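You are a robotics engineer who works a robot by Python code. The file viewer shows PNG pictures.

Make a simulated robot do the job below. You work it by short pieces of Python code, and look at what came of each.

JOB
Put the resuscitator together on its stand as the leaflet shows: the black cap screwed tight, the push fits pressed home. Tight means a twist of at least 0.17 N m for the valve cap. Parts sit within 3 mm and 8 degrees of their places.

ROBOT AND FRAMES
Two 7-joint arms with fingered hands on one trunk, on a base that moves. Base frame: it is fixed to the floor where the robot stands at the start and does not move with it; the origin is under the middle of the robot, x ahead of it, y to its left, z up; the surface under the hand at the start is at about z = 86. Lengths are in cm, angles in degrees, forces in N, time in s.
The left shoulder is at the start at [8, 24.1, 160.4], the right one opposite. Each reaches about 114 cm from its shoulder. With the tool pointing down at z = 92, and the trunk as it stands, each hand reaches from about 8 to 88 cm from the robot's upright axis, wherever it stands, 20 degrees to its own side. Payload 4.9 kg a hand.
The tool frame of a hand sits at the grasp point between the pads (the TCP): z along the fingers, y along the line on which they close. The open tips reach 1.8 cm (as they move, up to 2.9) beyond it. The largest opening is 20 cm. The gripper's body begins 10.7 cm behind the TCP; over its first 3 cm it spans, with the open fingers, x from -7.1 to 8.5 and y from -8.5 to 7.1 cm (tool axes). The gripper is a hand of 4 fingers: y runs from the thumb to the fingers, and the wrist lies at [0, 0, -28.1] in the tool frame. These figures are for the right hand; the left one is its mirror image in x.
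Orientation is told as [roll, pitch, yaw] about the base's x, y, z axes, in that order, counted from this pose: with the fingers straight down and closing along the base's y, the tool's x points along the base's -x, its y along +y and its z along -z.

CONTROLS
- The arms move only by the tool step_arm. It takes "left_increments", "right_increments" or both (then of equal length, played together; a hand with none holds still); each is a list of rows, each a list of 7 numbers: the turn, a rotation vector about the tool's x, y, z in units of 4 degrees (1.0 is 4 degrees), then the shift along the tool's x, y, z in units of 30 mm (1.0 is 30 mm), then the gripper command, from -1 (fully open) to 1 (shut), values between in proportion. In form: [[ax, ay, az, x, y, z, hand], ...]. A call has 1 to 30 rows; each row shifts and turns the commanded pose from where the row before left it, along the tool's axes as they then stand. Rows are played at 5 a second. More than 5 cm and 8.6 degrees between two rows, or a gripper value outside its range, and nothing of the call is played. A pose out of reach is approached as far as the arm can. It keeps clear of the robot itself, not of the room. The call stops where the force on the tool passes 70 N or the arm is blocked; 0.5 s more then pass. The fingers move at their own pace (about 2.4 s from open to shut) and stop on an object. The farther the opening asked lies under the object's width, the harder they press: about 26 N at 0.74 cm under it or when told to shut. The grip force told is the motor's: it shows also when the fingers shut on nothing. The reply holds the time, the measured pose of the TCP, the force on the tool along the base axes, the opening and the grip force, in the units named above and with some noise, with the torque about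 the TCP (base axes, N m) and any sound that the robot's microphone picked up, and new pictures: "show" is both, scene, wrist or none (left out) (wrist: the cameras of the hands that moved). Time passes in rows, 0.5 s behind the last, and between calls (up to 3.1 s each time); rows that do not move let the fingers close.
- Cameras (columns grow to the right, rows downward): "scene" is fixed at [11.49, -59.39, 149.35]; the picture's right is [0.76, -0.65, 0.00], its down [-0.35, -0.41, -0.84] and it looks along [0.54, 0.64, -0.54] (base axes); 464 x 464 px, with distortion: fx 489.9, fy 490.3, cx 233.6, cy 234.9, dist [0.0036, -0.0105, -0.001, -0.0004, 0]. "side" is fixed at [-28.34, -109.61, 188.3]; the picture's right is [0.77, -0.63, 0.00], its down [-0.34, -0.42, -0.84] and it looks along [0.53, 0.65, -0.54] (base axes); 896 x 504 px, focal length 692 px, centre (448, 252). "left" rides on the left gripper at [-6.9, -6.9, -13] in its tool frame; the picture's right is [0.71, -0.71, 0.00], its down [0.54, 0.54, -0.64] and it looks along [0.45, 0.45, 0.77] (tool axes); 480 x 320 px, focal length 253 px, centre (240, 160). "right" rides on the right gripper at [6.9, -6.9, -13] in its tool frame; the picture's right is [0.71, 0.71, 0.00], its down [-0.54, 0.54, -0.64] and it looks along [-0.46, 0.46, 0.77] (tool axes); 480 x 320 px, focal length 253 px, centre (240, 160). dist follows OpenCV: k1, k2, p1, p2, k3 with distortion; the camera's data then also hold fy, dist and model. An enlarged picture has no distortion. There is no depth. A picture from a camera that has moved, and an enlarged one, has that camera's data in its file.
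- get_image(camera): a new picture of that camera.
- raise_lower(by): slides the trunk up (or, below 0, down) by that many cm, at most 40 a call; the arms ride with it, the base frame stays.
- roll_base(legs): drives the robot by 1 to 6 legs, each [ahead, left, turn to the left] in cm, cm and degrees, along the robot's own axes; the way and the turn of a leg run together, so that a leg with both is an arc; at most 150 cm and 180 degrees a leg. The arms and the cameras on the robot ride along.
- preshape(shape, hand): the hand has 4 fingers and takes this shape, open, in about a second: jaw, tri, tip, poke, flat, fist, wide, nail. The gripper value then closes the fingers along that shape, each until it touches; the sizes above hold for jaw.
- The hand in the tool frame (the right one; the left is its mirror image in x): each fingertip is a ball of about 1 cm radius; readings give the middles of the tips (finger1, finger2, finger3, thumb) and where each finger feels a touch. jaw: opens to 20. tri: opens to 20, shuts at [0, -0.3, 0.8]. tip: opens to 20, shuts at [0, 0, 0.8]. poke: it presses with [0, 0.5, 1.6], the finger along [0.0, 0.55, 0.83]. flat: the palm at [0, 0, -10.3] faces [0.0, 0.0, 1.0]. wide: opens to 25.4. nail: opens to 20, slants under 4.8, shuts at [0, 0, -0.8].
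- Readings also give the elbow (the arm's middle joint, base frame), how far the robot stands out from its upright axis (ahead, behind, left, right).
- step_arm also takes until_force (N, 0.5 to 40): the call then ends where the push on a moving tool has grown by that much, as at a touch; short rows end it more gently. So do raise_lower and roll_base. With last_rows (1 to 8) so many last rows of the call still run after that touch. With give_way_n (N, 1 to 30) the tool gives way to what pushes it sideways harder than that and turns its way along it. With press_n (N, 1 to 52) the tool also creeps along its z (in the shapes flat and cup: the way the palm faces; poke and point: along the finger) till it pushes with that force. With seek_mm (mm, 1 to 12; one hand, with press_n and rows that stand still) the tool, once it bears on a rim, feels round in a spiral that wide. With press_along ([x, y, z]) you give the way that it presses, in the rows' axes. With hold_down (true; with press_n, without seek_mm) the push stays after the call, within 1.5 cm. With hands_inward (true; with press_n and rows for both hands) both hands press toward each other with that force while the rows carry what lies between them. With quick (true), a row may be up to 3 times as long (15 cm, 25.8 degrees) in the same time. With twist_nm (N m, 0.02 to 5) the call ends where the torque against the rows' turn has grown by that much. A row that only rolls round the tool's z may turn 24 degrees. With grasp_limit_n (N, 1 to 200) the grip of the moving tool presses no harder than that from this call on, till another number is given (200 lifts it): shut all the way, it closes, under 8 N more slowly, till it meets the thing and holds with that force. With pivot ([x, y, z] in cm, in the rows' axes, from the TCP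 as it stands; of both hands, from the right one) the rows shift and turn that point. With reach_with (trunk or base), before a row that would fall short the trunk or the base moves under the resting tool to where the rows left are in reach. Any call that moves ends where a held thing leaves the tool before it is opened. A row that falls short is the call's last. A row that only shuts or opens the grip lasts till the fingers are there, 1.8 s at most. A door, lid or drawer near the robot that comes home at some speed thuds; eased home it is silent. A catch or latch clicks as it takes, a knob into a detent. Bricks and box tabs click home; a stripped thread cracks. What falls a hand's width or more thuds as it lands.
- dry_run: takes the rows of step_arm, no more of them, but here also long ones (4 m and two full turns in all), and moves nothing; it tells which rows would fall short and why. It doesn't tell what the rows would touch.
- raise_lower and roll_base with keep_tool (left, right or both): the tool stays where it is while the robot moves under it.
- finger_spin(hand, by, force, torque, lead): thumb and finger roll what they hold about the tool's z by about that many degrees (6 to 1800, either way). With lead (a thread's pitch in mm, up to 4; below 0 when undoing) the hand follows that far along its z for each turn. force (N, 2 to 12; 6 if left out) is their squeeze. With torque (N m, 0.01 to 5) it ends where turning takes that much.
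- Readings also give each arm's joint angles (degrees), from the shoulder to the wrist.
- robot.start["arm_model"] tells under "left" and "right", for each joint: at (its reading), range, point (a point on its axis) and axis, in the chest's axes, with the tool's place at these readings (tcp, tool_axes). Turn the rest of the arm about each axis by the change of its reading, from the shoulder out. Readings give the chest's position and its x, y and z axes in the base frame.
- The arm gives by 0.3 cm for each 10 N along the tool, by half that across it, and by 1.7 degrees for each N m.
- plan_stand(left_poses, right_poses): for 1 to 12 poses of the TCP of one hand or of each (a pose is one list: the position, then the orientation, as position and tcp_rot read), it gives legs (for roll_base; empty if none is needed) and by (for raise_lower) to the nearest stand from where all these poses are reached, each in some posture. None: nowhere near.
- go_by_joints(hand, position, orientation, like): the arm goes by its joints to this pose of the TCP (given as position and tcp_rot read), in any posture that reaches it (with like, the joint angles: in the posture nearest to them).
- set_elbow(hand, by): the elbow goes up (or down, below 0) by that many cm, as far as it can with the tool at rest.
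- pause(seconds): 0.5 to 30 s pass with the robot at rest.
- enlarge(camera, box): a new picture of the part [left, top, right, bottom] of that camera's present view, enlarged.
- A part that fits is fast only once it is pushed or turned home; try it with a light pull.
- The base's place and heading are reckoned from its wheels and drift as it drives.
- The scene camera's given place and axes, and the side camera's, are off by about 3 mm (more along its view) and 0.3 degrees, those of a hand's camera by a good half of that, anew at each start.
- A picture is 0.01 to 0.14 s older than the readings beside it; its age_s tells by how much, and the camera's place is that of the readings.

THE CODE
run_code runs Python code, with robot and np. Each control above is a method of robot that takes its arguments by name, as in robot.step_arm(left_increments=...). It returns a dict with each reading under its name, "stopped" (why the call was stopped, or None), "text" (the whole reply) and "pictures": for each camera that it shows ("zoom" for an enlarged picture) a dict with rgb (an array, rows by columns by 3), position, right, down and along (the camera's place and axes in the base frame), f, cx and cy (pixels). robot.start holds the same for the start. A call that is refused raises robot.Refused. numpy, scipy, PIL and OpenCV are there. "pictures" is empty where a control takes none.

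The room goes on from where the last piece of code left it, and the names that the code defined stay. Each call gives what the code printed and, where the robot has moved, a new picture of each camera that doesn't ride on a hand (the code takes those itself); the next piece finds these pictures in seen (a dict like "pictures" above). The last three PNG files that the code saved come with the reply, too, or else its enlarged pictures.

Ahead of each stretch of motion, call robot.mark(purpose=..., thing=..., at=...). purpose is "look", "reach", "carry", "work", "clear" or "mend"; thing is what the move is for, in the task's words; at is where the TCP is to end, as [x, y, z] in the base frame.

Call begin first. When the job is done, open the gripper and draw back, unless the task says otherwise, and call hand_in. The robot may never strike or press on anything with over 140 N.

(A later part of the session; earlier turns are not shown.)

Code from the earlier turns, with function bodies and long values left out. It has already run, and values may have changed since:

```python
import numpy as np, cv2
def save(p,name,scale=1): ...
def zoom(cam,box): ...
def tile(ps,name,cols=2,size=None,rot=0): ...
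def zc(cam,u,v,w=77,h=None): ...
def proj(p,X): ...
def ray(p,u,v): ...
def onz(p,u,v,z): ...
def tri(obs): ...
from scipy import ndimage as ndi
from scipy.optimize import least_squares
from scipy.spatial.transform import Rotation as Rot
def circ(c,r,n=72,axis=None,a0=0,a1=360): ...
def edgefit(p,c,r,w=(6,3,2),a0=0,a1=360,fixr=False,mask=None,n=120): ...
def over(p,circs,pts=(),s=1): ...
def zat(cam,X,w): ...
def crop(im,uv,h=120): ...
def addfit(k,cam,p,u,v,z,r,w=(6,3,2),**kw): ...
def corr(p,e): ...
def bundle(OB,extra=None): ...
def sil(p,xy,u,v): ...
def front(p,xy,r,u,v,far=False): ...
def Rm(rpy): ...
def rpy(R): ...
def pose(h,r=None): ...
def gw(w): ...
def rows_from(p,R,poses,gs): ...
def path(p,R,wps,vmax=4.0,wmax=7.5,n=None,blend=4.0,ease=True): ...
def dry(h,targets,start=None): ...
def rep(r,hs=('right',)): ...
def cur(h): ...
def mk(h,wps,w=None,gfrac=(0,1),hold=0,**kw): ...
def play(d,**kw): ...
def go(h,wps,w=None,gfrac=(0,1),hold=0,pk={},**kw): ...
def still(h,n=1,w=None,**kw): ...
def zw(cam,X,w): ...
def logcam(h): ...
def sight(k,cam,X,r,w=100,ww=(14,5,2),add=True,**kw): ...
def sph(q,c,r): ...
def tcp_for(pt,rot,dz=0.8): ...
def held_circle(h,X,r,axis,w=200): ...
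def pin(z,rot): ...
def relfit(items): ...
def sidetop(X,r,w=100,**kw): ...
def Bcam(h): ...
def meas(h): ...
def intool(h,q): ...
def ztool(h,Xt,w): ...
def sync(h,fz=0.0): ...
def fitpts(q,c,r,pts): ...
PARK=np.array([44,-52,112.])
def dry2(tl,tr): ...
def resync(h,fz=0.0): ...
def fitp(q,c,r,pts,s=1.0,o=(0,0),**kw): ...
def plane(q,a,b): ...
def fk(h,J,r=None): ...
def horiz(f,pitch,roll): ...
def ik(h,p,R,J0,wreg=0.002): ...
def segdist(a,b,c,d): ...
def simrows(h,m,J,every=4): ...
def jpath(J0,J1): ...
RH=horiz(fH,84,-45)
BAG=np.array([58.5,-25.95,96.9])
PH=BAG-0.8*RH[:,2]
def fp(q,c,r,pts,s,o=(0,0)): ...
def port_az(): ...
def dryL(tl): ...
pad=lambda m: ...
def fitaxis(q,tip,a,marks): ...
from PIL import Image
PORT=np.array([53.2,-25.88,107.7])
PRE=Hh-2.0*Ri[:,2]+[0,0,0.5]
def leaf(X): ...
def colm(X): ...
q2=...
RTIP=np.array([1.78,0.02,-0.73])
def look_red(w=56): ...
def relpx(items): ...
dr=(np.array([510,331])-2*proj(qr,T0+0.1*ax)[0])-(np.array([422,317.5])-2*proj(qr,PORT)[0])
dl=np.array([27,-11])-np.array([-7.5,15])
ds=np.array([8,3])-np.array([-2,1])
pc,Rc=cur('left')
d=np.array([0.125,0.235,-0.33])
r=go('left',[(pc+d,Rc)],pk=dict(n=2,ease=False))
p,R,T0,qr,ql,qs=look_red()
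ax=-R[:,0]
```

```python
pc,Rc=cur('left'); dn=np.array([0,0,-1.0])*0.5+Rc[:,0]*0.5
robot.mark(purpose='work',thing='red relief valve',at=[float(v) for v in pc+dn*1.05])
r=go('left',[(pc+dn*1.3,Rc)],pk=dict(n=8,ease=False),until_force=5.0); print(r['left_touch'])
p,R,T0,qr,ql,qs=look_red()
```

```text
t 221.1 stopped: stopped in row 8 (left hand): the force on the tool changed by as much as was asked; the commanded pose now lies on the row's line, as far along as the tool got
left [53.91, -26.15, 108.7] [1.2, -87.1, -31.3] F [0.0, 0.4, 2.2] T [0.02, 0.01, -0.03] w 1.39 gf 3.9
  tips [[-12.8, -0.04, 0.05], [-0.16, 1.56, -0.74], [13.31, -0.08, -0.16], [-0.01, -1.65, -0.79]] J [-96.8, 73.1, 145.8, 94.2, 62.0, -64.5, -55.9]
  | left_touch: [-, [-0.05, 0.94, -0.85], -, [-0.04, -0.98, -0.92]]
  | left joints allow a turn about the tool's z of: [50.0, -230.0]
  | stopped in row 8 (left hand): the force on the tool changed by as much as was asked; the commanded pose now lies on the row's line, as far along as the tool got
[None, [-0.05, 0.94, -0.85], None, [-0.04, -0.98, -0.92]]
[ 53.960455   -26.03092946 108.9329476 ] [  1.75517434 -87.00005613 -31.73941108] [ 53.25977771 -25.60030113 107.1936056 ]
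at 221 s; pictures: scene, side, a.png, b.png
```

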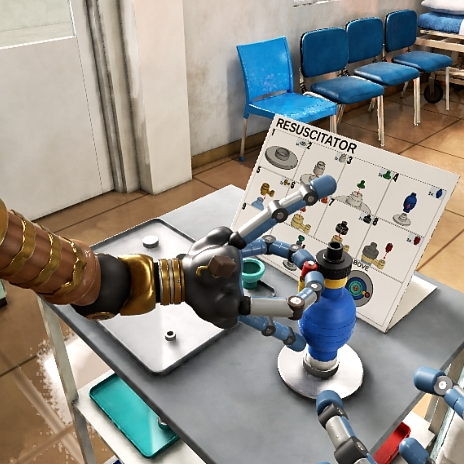

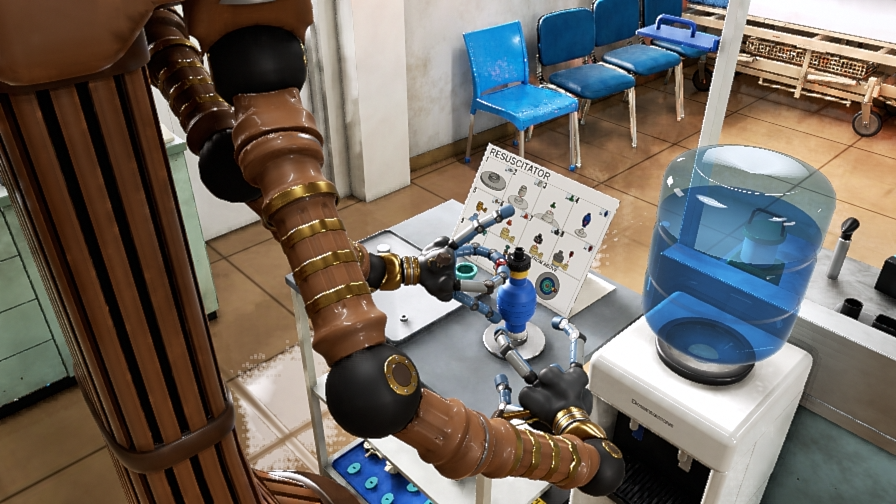

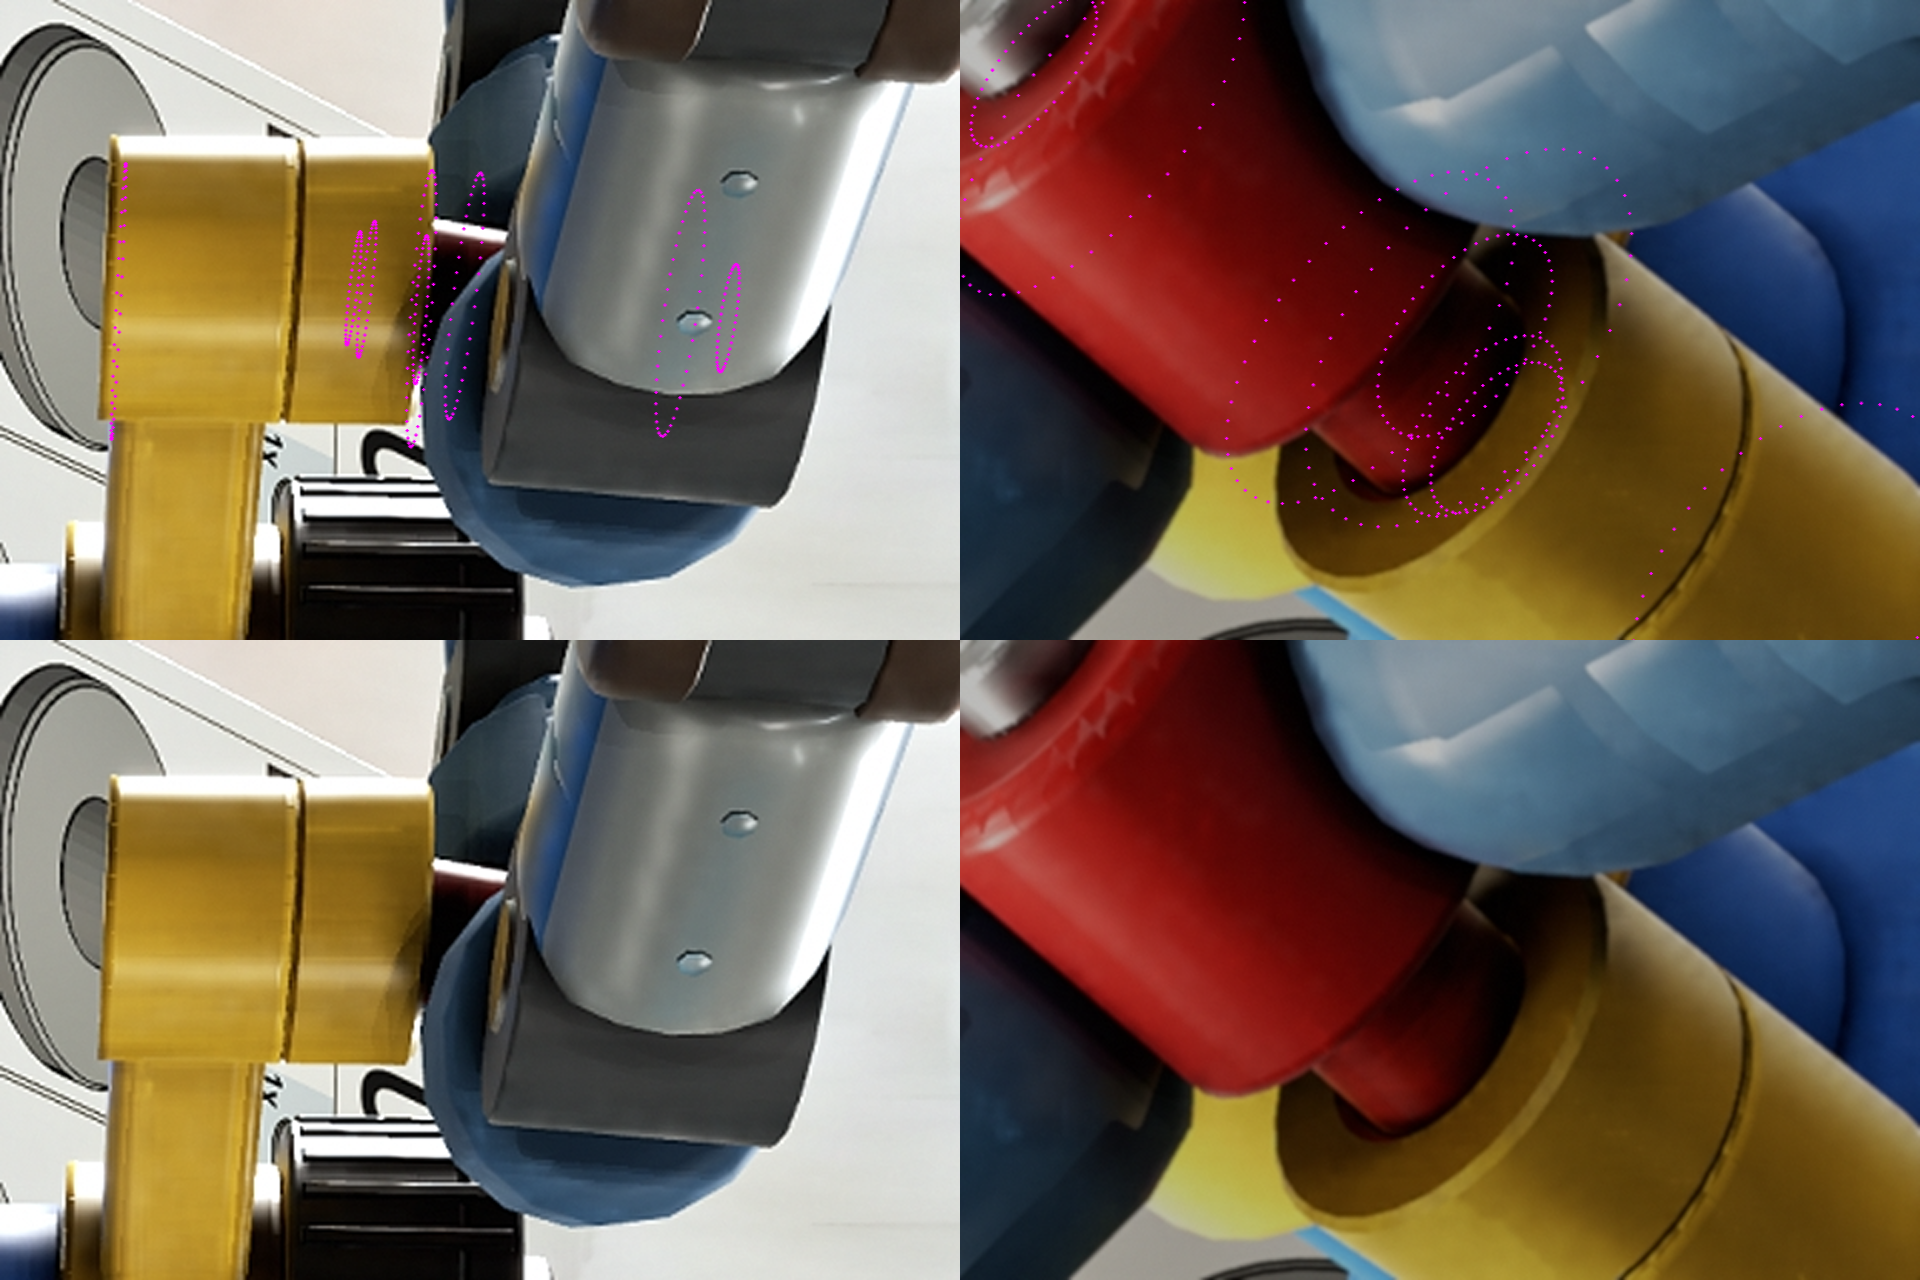

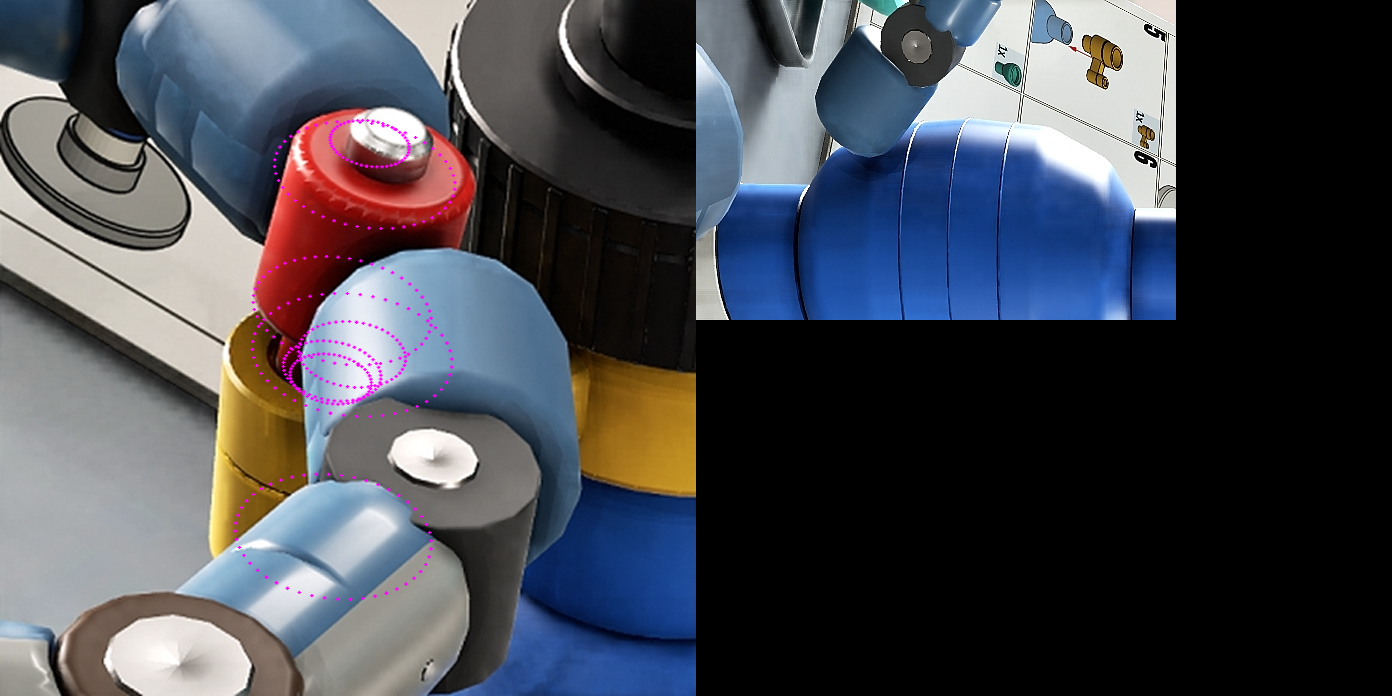

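```python
qn=ztool('left',[0.3,0,-0.7],90)
def redc(c,a): # c: pinch point on the axis; a: unit vector toward the button
    return [(c-1.68*a,0.5,a),(c-0.9*a,0.87,a),(c+0.62*a,0.87,a),(c+1.05*a,0.38,a)]
ims=[]
for ty in (0,6):
    a_=Rot.from_euler('y',ty,degrees=True).apply([-1,0,0]); print(a_)
    ims.append(over(qn,redc(np.array([-0.1,0.0,-0.78]),a_),s=2))
ims.append(over(q2,redc(np.array([0,0.0,-0.75]),np.array([-1.,0,0])),s=2))
ims.append(cv2.resize(qn['rgb'],None,fx=2,fy=2,interpolation=cv2.INTER_CUBIC))
tile(ims,'a.png',2)
qc=zw('right',[57,-26,98],260); Image.fromarray(np.rot90(cv2.resize(qc['rgb'],None,fx=2,fy=2,interpolation=cv2.INTER_CUBIC))).save('b.png')
```

```text
[-1.  0.  0.]
[-0.9945219   0.          0.10452846]
at 221 s; pictures: a.png, b.png
```

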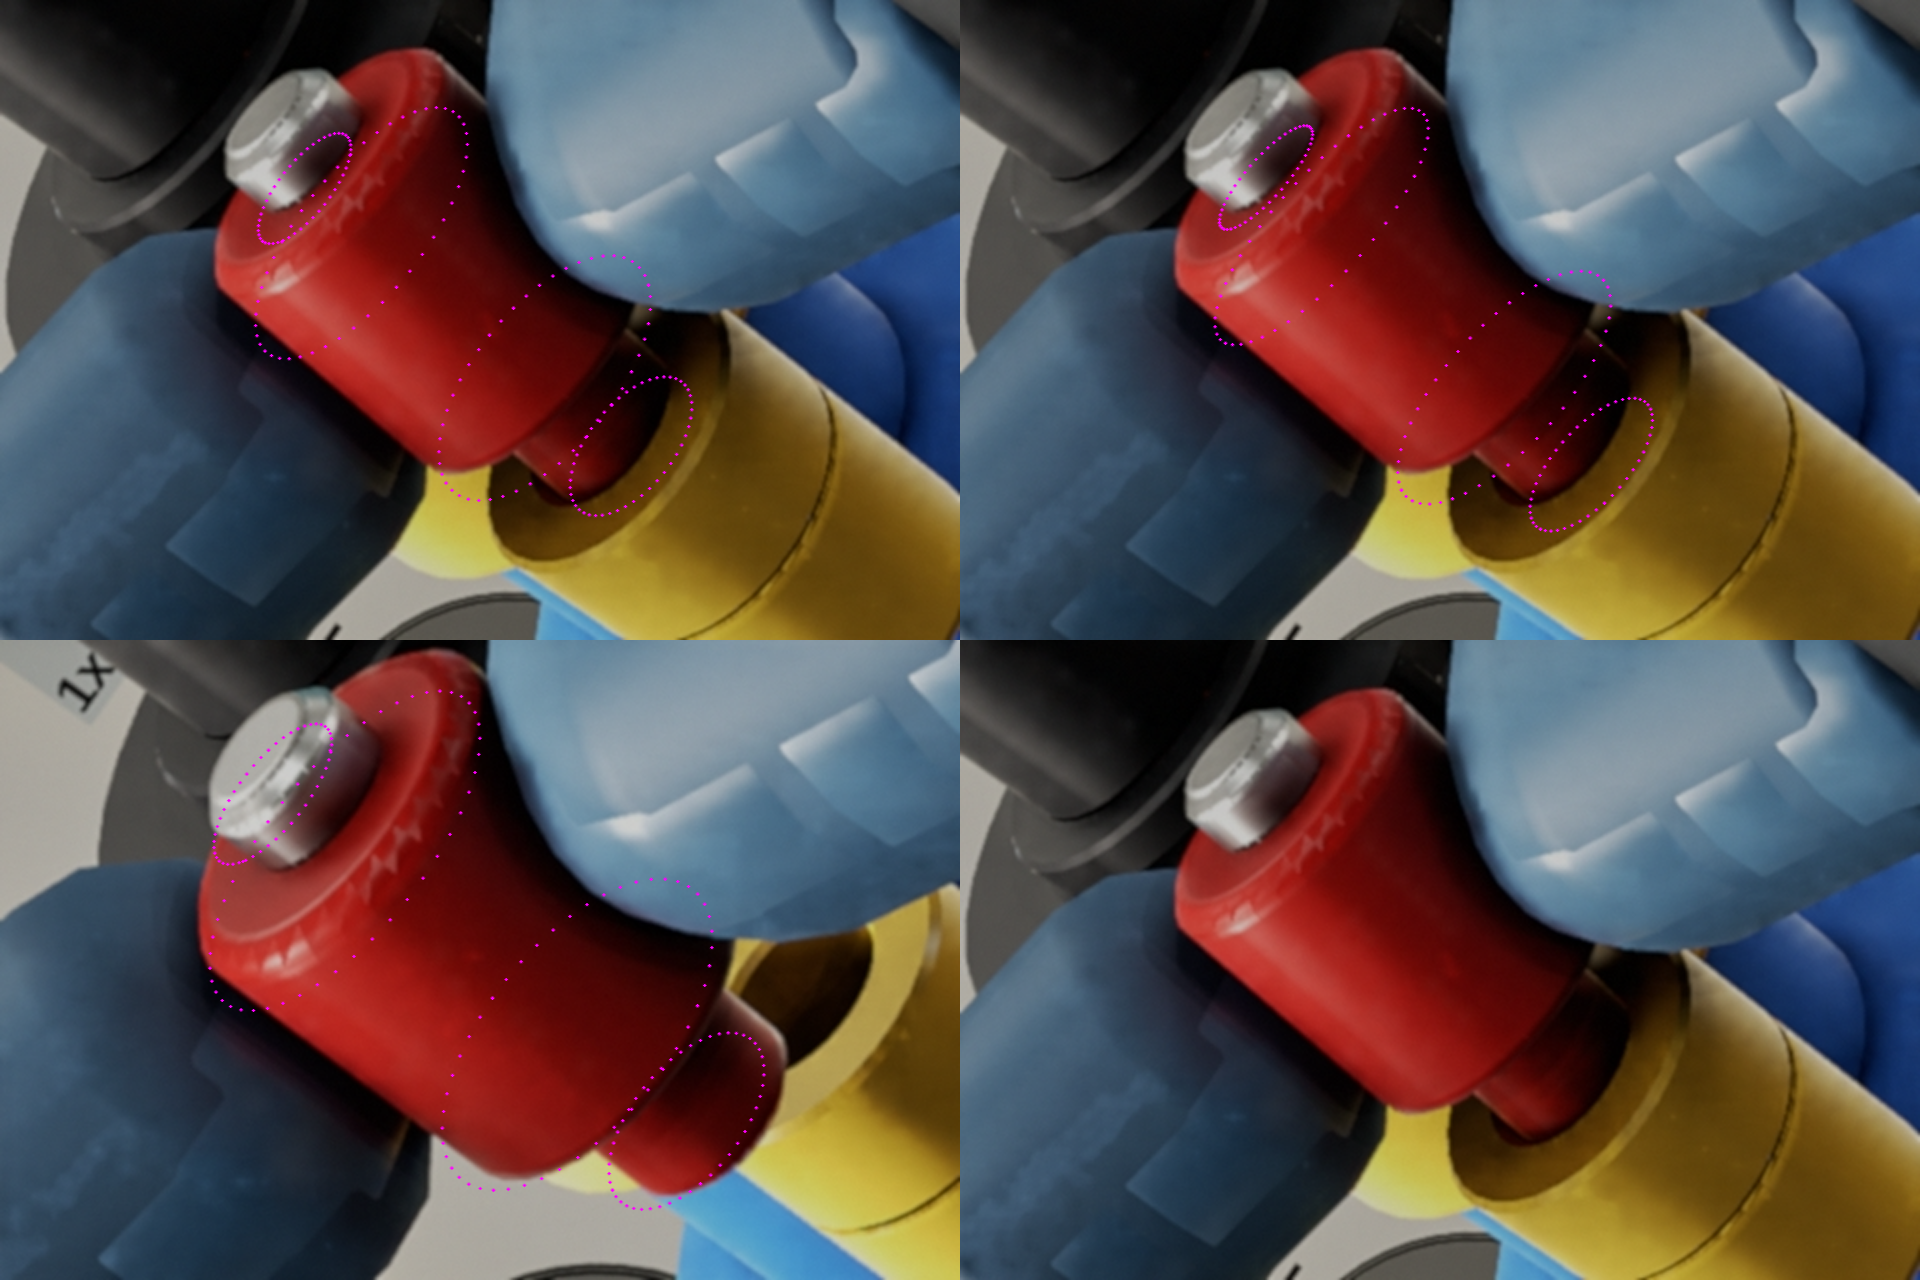

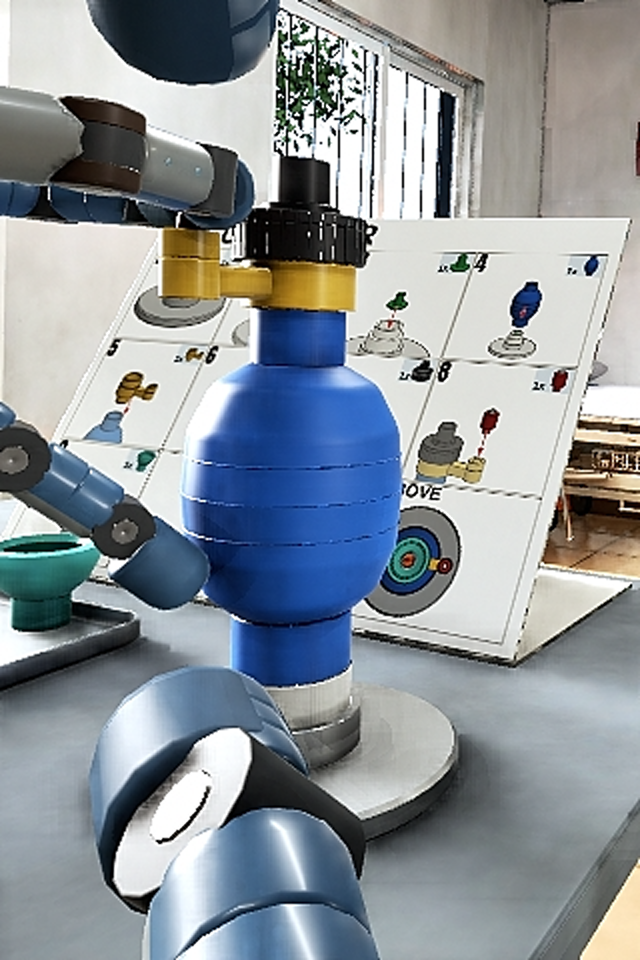

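```python
def linefit(q,p0,p1,s=1.0,o=(0,0),w=4):
    im=ndi.gaussian_filter(np.asarray(q['rgb']).astype(float),(0.8,0.8,0))
    p0=(np.array(p0,float)-o)/s; p1=(np.array(p1,float)-o)/s
    for ww in (w,2):
        t=(p1-p0)/np.linalg.norm(p1-p0); n=np.array([t[1],-t[0]])
        uv=p0+np.linspace(0,1,40)[:,None]*(p1-p0); sv=np.arange(-ww-1,ww+1.01,0.25)
        pts=uv[:,None,:]+sv[None,:,None]*n
        prof=np.stack([ndi.map_coordinates(im[...,k],[pts[...,1]-0.5,pts[...,0]-0.5],order=1,mode='nearest') for k in range(3)],-1)
        g=np.linalg.norm(prof[:,4:]-prof[:,:-4],axis=-1); e=sv[2:-2][g.argmax(1)]
        x=np.linspace(0,1,40); o_=least_squares(lambda c:c[0]+c[1]*x-e,[0,0],loss='cauchy',f_scale=0.4)
        p0,p1=p0+o_.x[0]*n,p1+(o_.x[0]+o_.x[1])*n
    ray=lambda u:q['right']*(u[0]-q['cx'])/q['f']+q['down']*(u[1]-q['cy'])/q['f']+q['along']
    N=np.cross(ray(p0),ray(p1)); N/=np.linalg.norm(N)
    print(np.round(p0*s+o,1),np.round(p1*s+o,1),'res',round(float(np.median(abs(o_.fun))),2),'N',np.round(N,3))
    return N
def axis_from(Ns):
    Ns=np.array(Ns); xy=np.linalg.lstsq(Ns[:,:2],-Ns[:,2],rcond=None)[0]; return np.degrees(np.arctan(xy))
Nr=[linefit(ql,(965,245),(1180,430),2,(960,0)),linefit(qs,(292,152),(256,285),1.5),linefit(qr,(438,219),(505,230),2)]
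Np=[linefit(ql,(1605,243),(1910,471),2,(960,0)),linefit(qs,(222,380),(210,535),1.5),linefit(qr,(125,136),(425,139),2),linefit(qr,(290,423),(400,424),2)]
print('red tilt x,y',axis_from(Nr),'port tilt',axis_from(Np))
print(robot.get_image(camera='left')['pictures']['left']['position'], R[:,0])
```

```text
[962.7 247.6] [1177.8  432.5] res 0.02 N [-0.011  0.996  0.089]
[289.2 151.2] [254.4 284.6] res 0.25 N [-0.557  0.821  0.127]
[438.  218.9] [504.8 231.2] res 0.23 N [ 0.756 -0.638 -0.145]
[1608.8  237.9] [1907.9  473.7] res 0.02 N [ 0.066  0.998 -0.004]
[220.6 379.9] [208.9 534.9] res 0.24 N [-0.65   0.76  -0.011]
[125.  135.5] [425.  137.1] res 0.2 N [ 0.766 -0.643  0.015]
[290.  423.3] [400.  425.4] res 0.12 N [ 0.729 -0.684  0.005]
red tilt x,y [ 6.47063335 -4.8882847 ] port tilt [-0.58909498  0.25843617]
[ 39.64 -25.69 116.44] [-0.04450825  0.02753117 -0.99862959]
at 221 s; pictures: none, as the robot has not moved
```

```python
resync('left',2.2); pc,Rc=cur('left')
zt=Rc[:,2].copy(); zt[2]=0; zt/=np.linalg.norm(zt)
Rn=Rm([0,-88.5,-30])
robot.mark(purpose='mend',thing='red relief valve',at=[float(v) for v in pc-0.5*zt-[0,0,0.4]])
r=go('left',[(pc-0.5*zt,Rn)],pk=dict(n=7,ease=False),press_n=2.5,press_along=[1,0,0],grasp_limit_n=5); print(r['left_touch'])
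p,R,T0,qr,ql,qs=look_red()
```

```text
t 222.7 stopped: None
left [53.42, -26.02, 108.64] [0.0, -88.4, -30.2] F [0.4, 0.2, 0.5] T [0.02, 0.13, 0.02] w 1.37 gf 4.8
  tips [[-12.12, -0.02, 0.37], [-0.01, 1.63, -0.84], [12.45, 0.02, 0.15], [0.01, -1.58, -0.77]] J [-97.3, 72.4, 146.2, 93.7, 63.7, -65.8, -56.3]
  | left_touch: [-, [0.05, 0.83, -0.81], [12.25, 0.43, 1.02], [0.05, -0.93, -0.8]]
  | left joints allow a turn about the tool's z of: [50.0, -230.0]
[None, [0.05, 0.83, -0.81], [12.25, 0.43, 1.02], [0.05, -0.93, -0.8]]
[ 53.44458204 -25.8354513  108.76281887] [ -1.33507782 -88.38265204 -28.81532197] [ 52.77962528 -25.42742418 107.00411299]
at 223 s; pictures: scene, side, a.png, b.png
```

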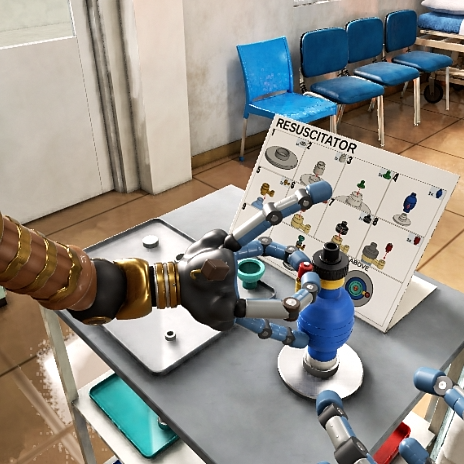

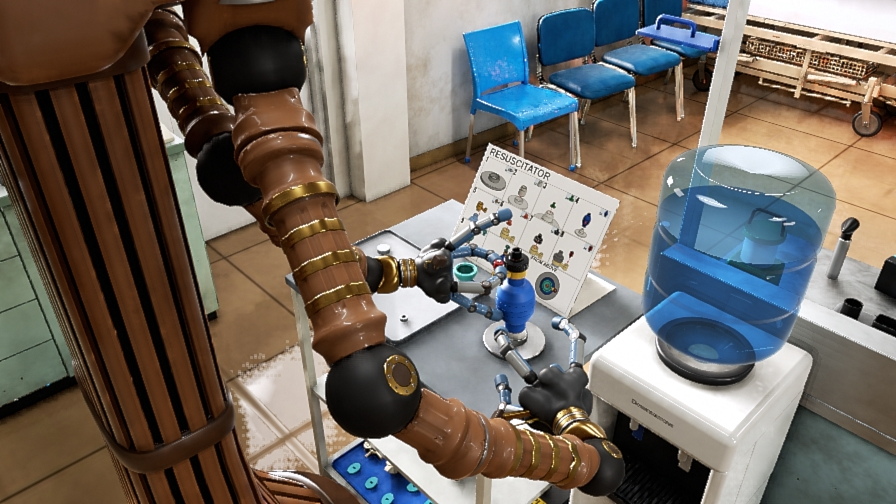

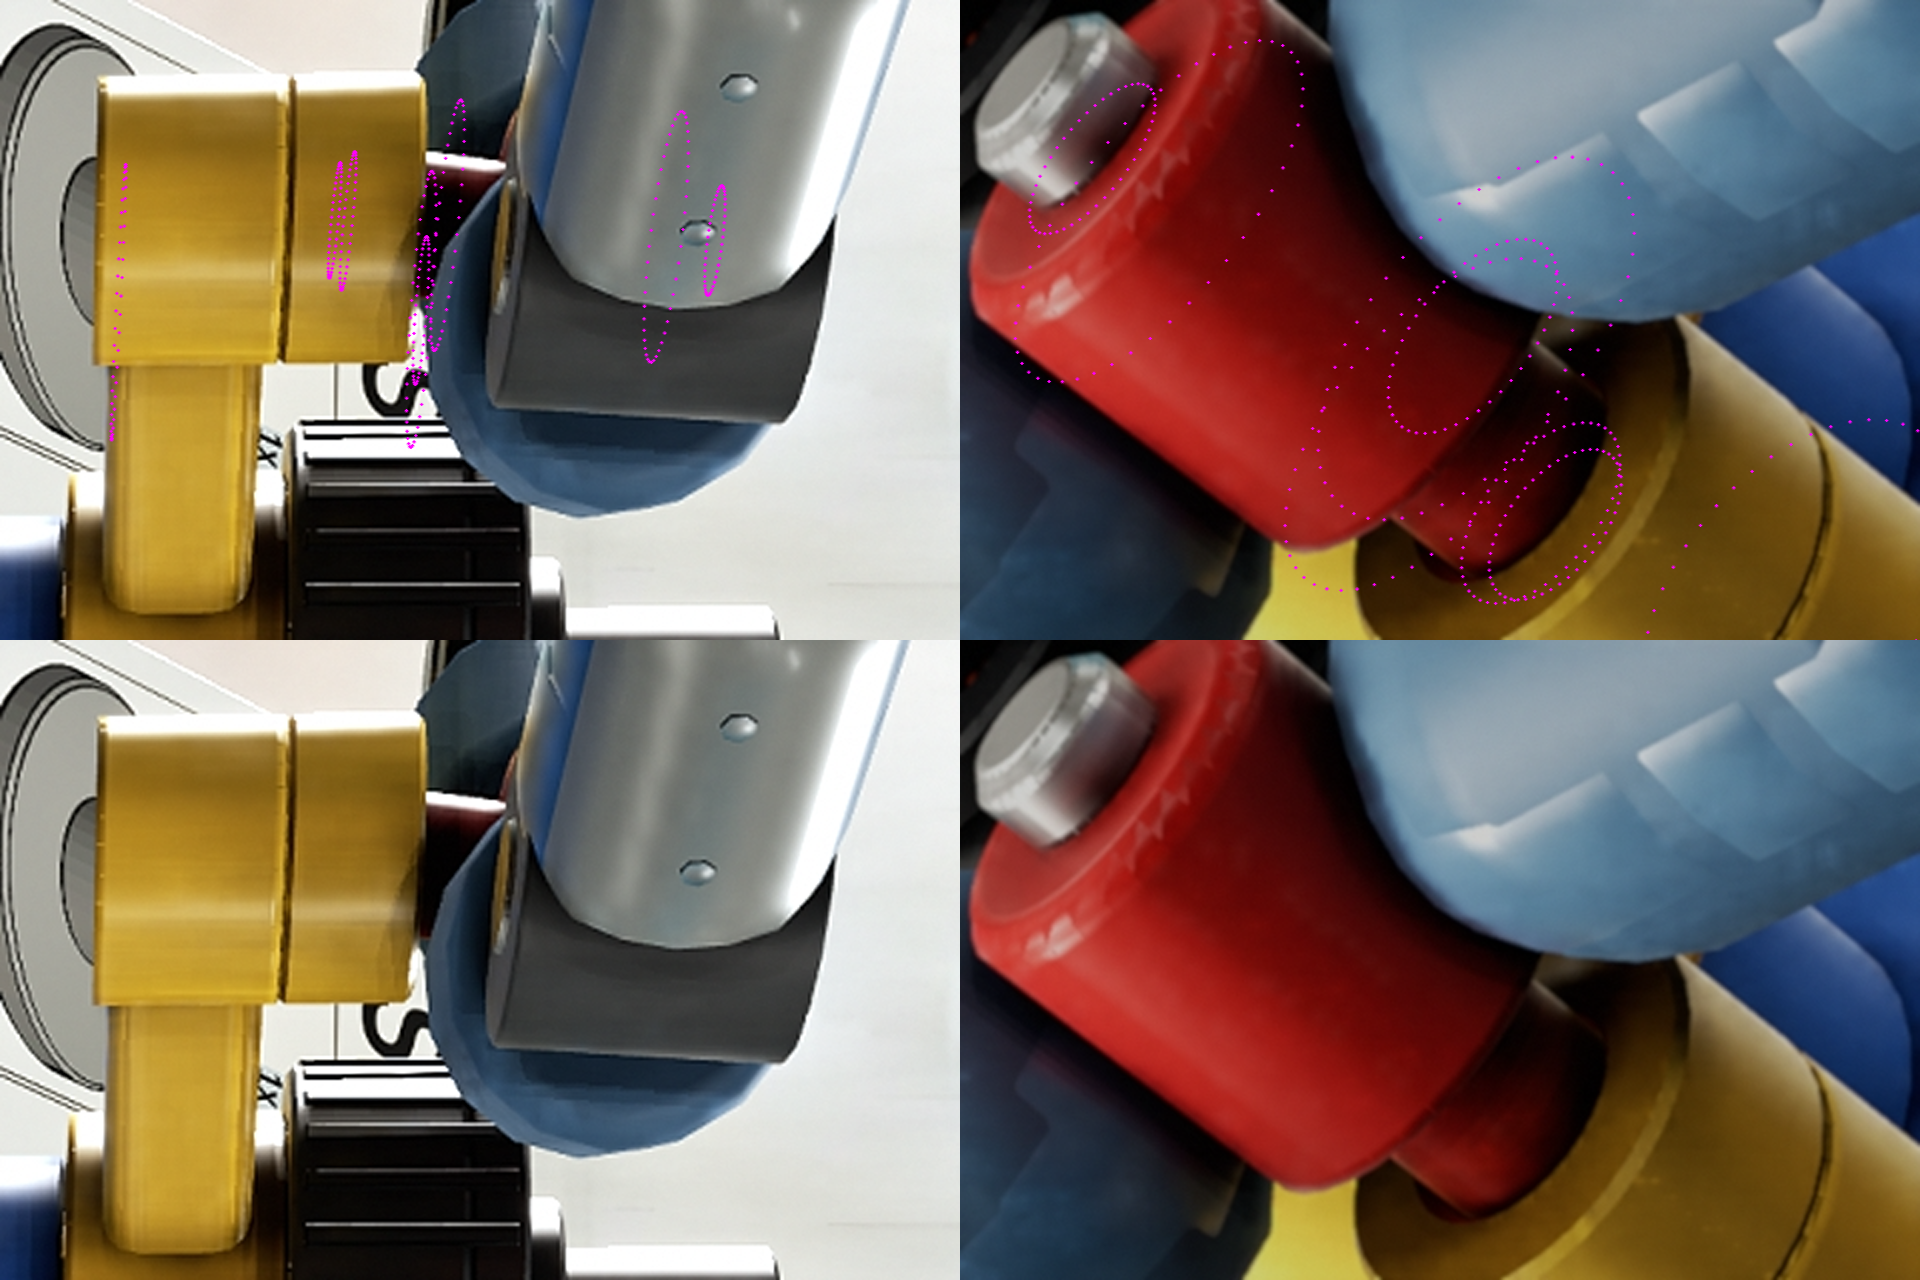

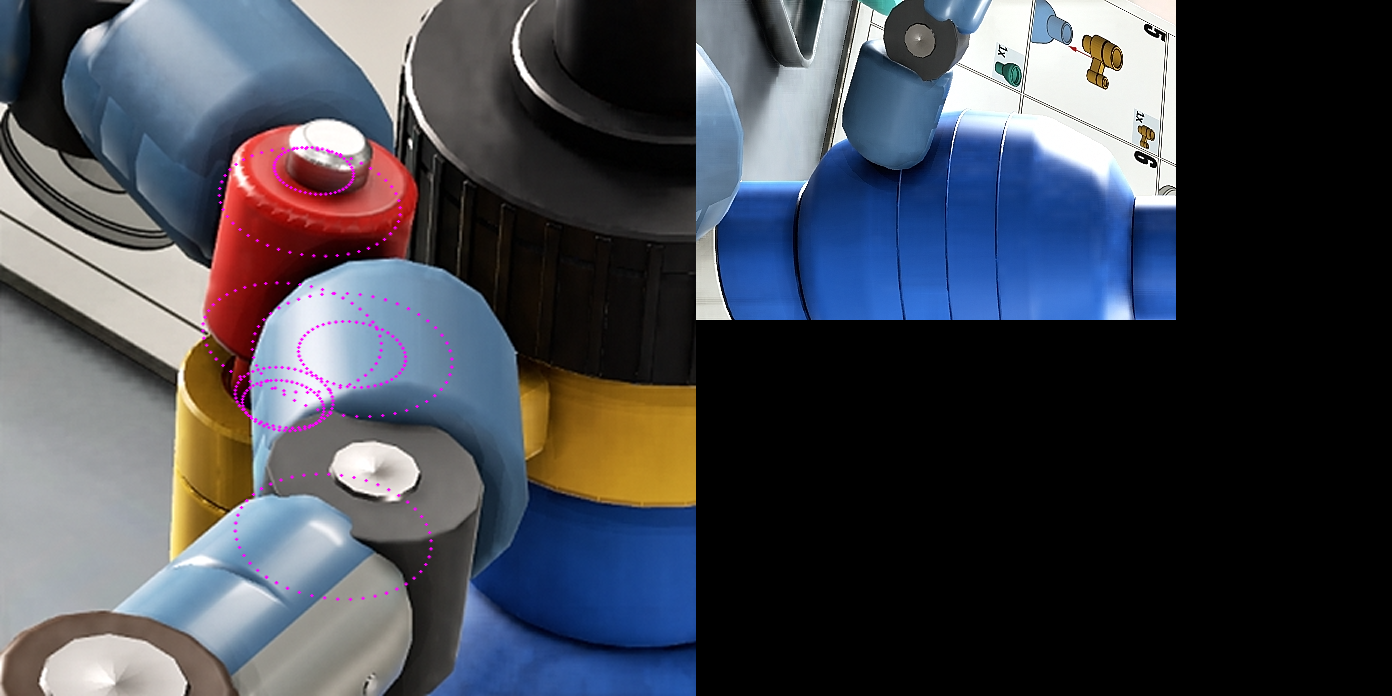

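```python
qa=zw('scene',[58.55,-26,88.6],50); qb=zw('side',[58.55,-26,88.6],50); qc=zw('right',[58.55,-26,88.8],90)
tile([qa,qb,np.rot90(qc['rgb'])],'a.png',2)
Nr=[linefit(ql,(985,325),(1250,525),2,(960,0)),linefit(qs,(229,180),(207,315),1.5),linefit(qr,(432,152),(498,161),2)]
Np=[linefit(ql,(1690,325),(1910,500),2,(960,0)),linefit(qs,(177,400),(171,545),1.5),linefit(qr,(110,76),(415,71),2),linefit(qr,(290,362),(400,362),2)]
print('red tilt x,y',axis_from(Nr),'port tilt',axis_from(Np))
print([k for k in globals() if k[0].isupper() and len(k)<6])
```

```text
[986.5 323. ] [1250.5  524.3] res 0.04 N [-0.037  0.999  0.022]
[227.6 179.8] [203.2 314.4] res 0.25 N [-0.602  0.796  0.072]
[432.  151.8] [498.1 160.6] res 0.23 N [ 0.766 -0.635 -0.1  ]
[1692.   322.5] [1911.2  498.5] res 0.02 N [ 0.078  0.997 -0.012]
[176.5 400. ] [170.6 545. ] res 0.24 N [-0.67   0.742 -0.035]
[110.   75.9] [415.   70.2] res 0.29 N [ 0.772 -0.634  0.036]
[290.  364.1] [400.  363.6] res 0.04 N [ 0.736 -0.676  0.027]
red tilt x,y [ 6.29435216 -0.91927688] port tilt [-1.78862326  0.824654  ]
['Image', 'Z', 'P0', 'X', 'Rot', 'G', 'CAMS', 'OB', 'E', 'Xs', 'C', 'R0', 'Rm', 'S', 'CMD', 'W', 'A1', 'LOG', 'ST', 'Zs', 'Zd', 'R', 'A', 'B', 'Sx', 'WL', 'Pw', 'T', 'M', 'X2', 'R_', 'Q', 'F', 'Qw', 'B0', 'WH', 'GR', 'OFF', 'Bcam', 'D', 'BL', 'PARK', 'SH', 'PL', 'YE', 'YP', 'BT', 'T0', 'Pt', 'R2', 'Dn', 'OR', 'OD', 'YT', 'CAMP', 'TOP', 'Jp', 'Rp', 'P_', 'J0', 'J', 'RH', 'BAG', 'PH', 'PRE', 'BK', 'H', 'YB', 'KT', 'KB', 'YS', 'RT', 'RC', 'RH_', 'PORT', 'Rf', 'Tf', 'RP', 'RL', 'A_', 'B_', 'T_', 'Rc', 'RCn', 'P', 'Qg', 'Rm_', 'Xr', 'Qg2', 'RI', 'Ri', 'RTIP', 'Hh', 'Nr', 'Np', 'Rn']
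at 223 s; pictures: a.png
```

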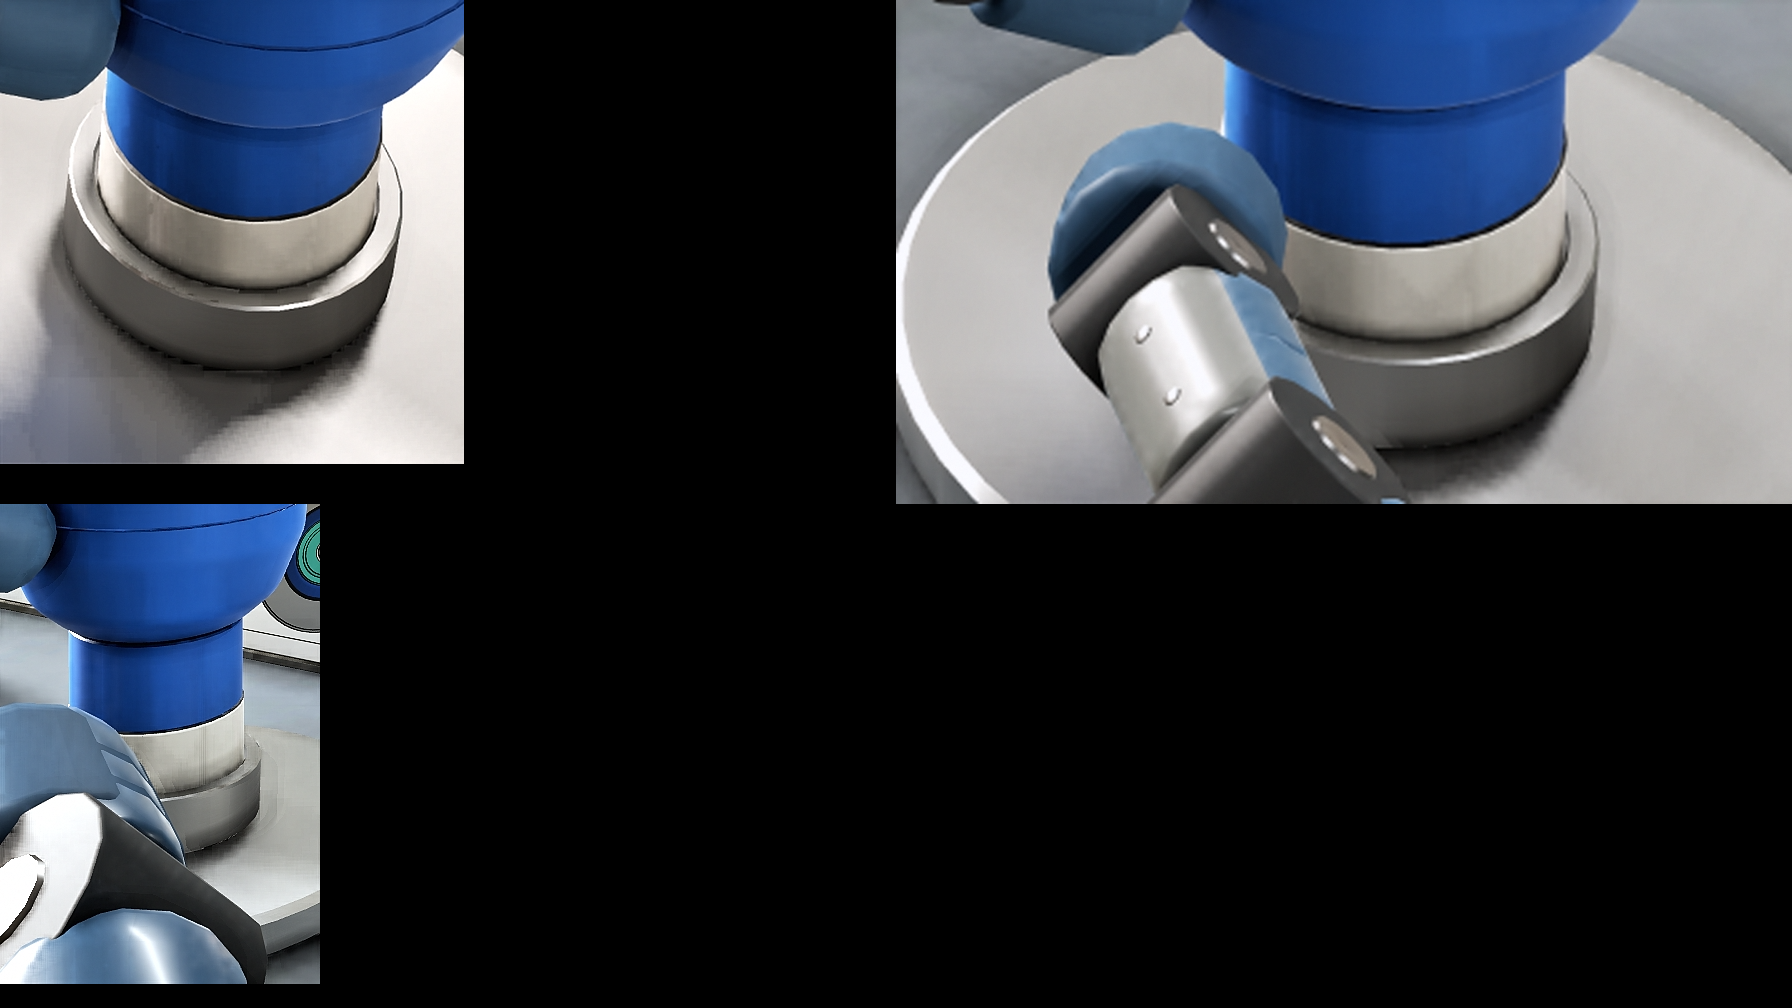

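```python
print('RH',RH,'BAG',BAG,'PH',PH,'PRE',PRE,'PARK',PARK)
pr,Rr=cur('right'); print(pr,np.round(Rr,3))
qa=zw('scene',[46,-42,103],200); qb=zw('side',[48,-38,102],170)
P=[pr+Rr@np.array(t) for t in ([7.27,0,0.8],[0,7.27,0.8],[-7.27,0,0.8],[0,-7.27,0.8],[7.3,0,-1.9],[0,7.3,-1.9],[-7.3,0,-1.9],[0,-7.3,-1.9],[7,0,-5.5],[0,7,-5.5],[-7,0,-5.5],[0,-7,-5.5])]
pl,Rl=cur('left')
P+=[pl+Rl@np.array(t) for t in ([12.45,0,0.15],[11.9,0,-2.4],[9,0,-5])]
tile([over(qa,[],P,s=1.5),over(qb,[],P,s=1.3)],'a.png',2)
```

```text
RH [[-0.53683333  0.6216226   0.57043432]
 [ 0.4661256  -0.34503398  0.81466464]
 [ 0.70323318  0.70323318 -0.10452846]] BAG [ 58.5  -25.95  96.9 ] PH [ 58.04365254 -26.60173171  96.98362277] PRE [ 52.19506793 -25.32289621 110.96281606] PARK [ 44. -52. 112.]
[ 43.07311834 -45.17691228 103.99388319] [[-0.62   0.662  0.422]
 [ 0.344 -0.254  0.904]
 [ 0.705  0.705 -0.07 ]]
at 223 s; pictures: none, as the robot has not moved
```

View a.png

```text
The path a.png is not an absolute path, it should start with `/`. Maybe you meant /a.png?
```

```python
import os; print(os.getcwd())
tile([over(qa,[],P,s=1.5),over(qb,[],P,s=1.3)],'c.png',2)
```

```text
/workdir/runs/start0
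at 223 s; pictures: none, as the robot has not moved
```

```python
Image.fromarray(over(qa,[],P,s=2)).save('a.png'); Image.fromarray(over(qb,[],P,s=1.5)).save('b.png')
```

```text
at 223 s; pictures: a.png, b.png
```

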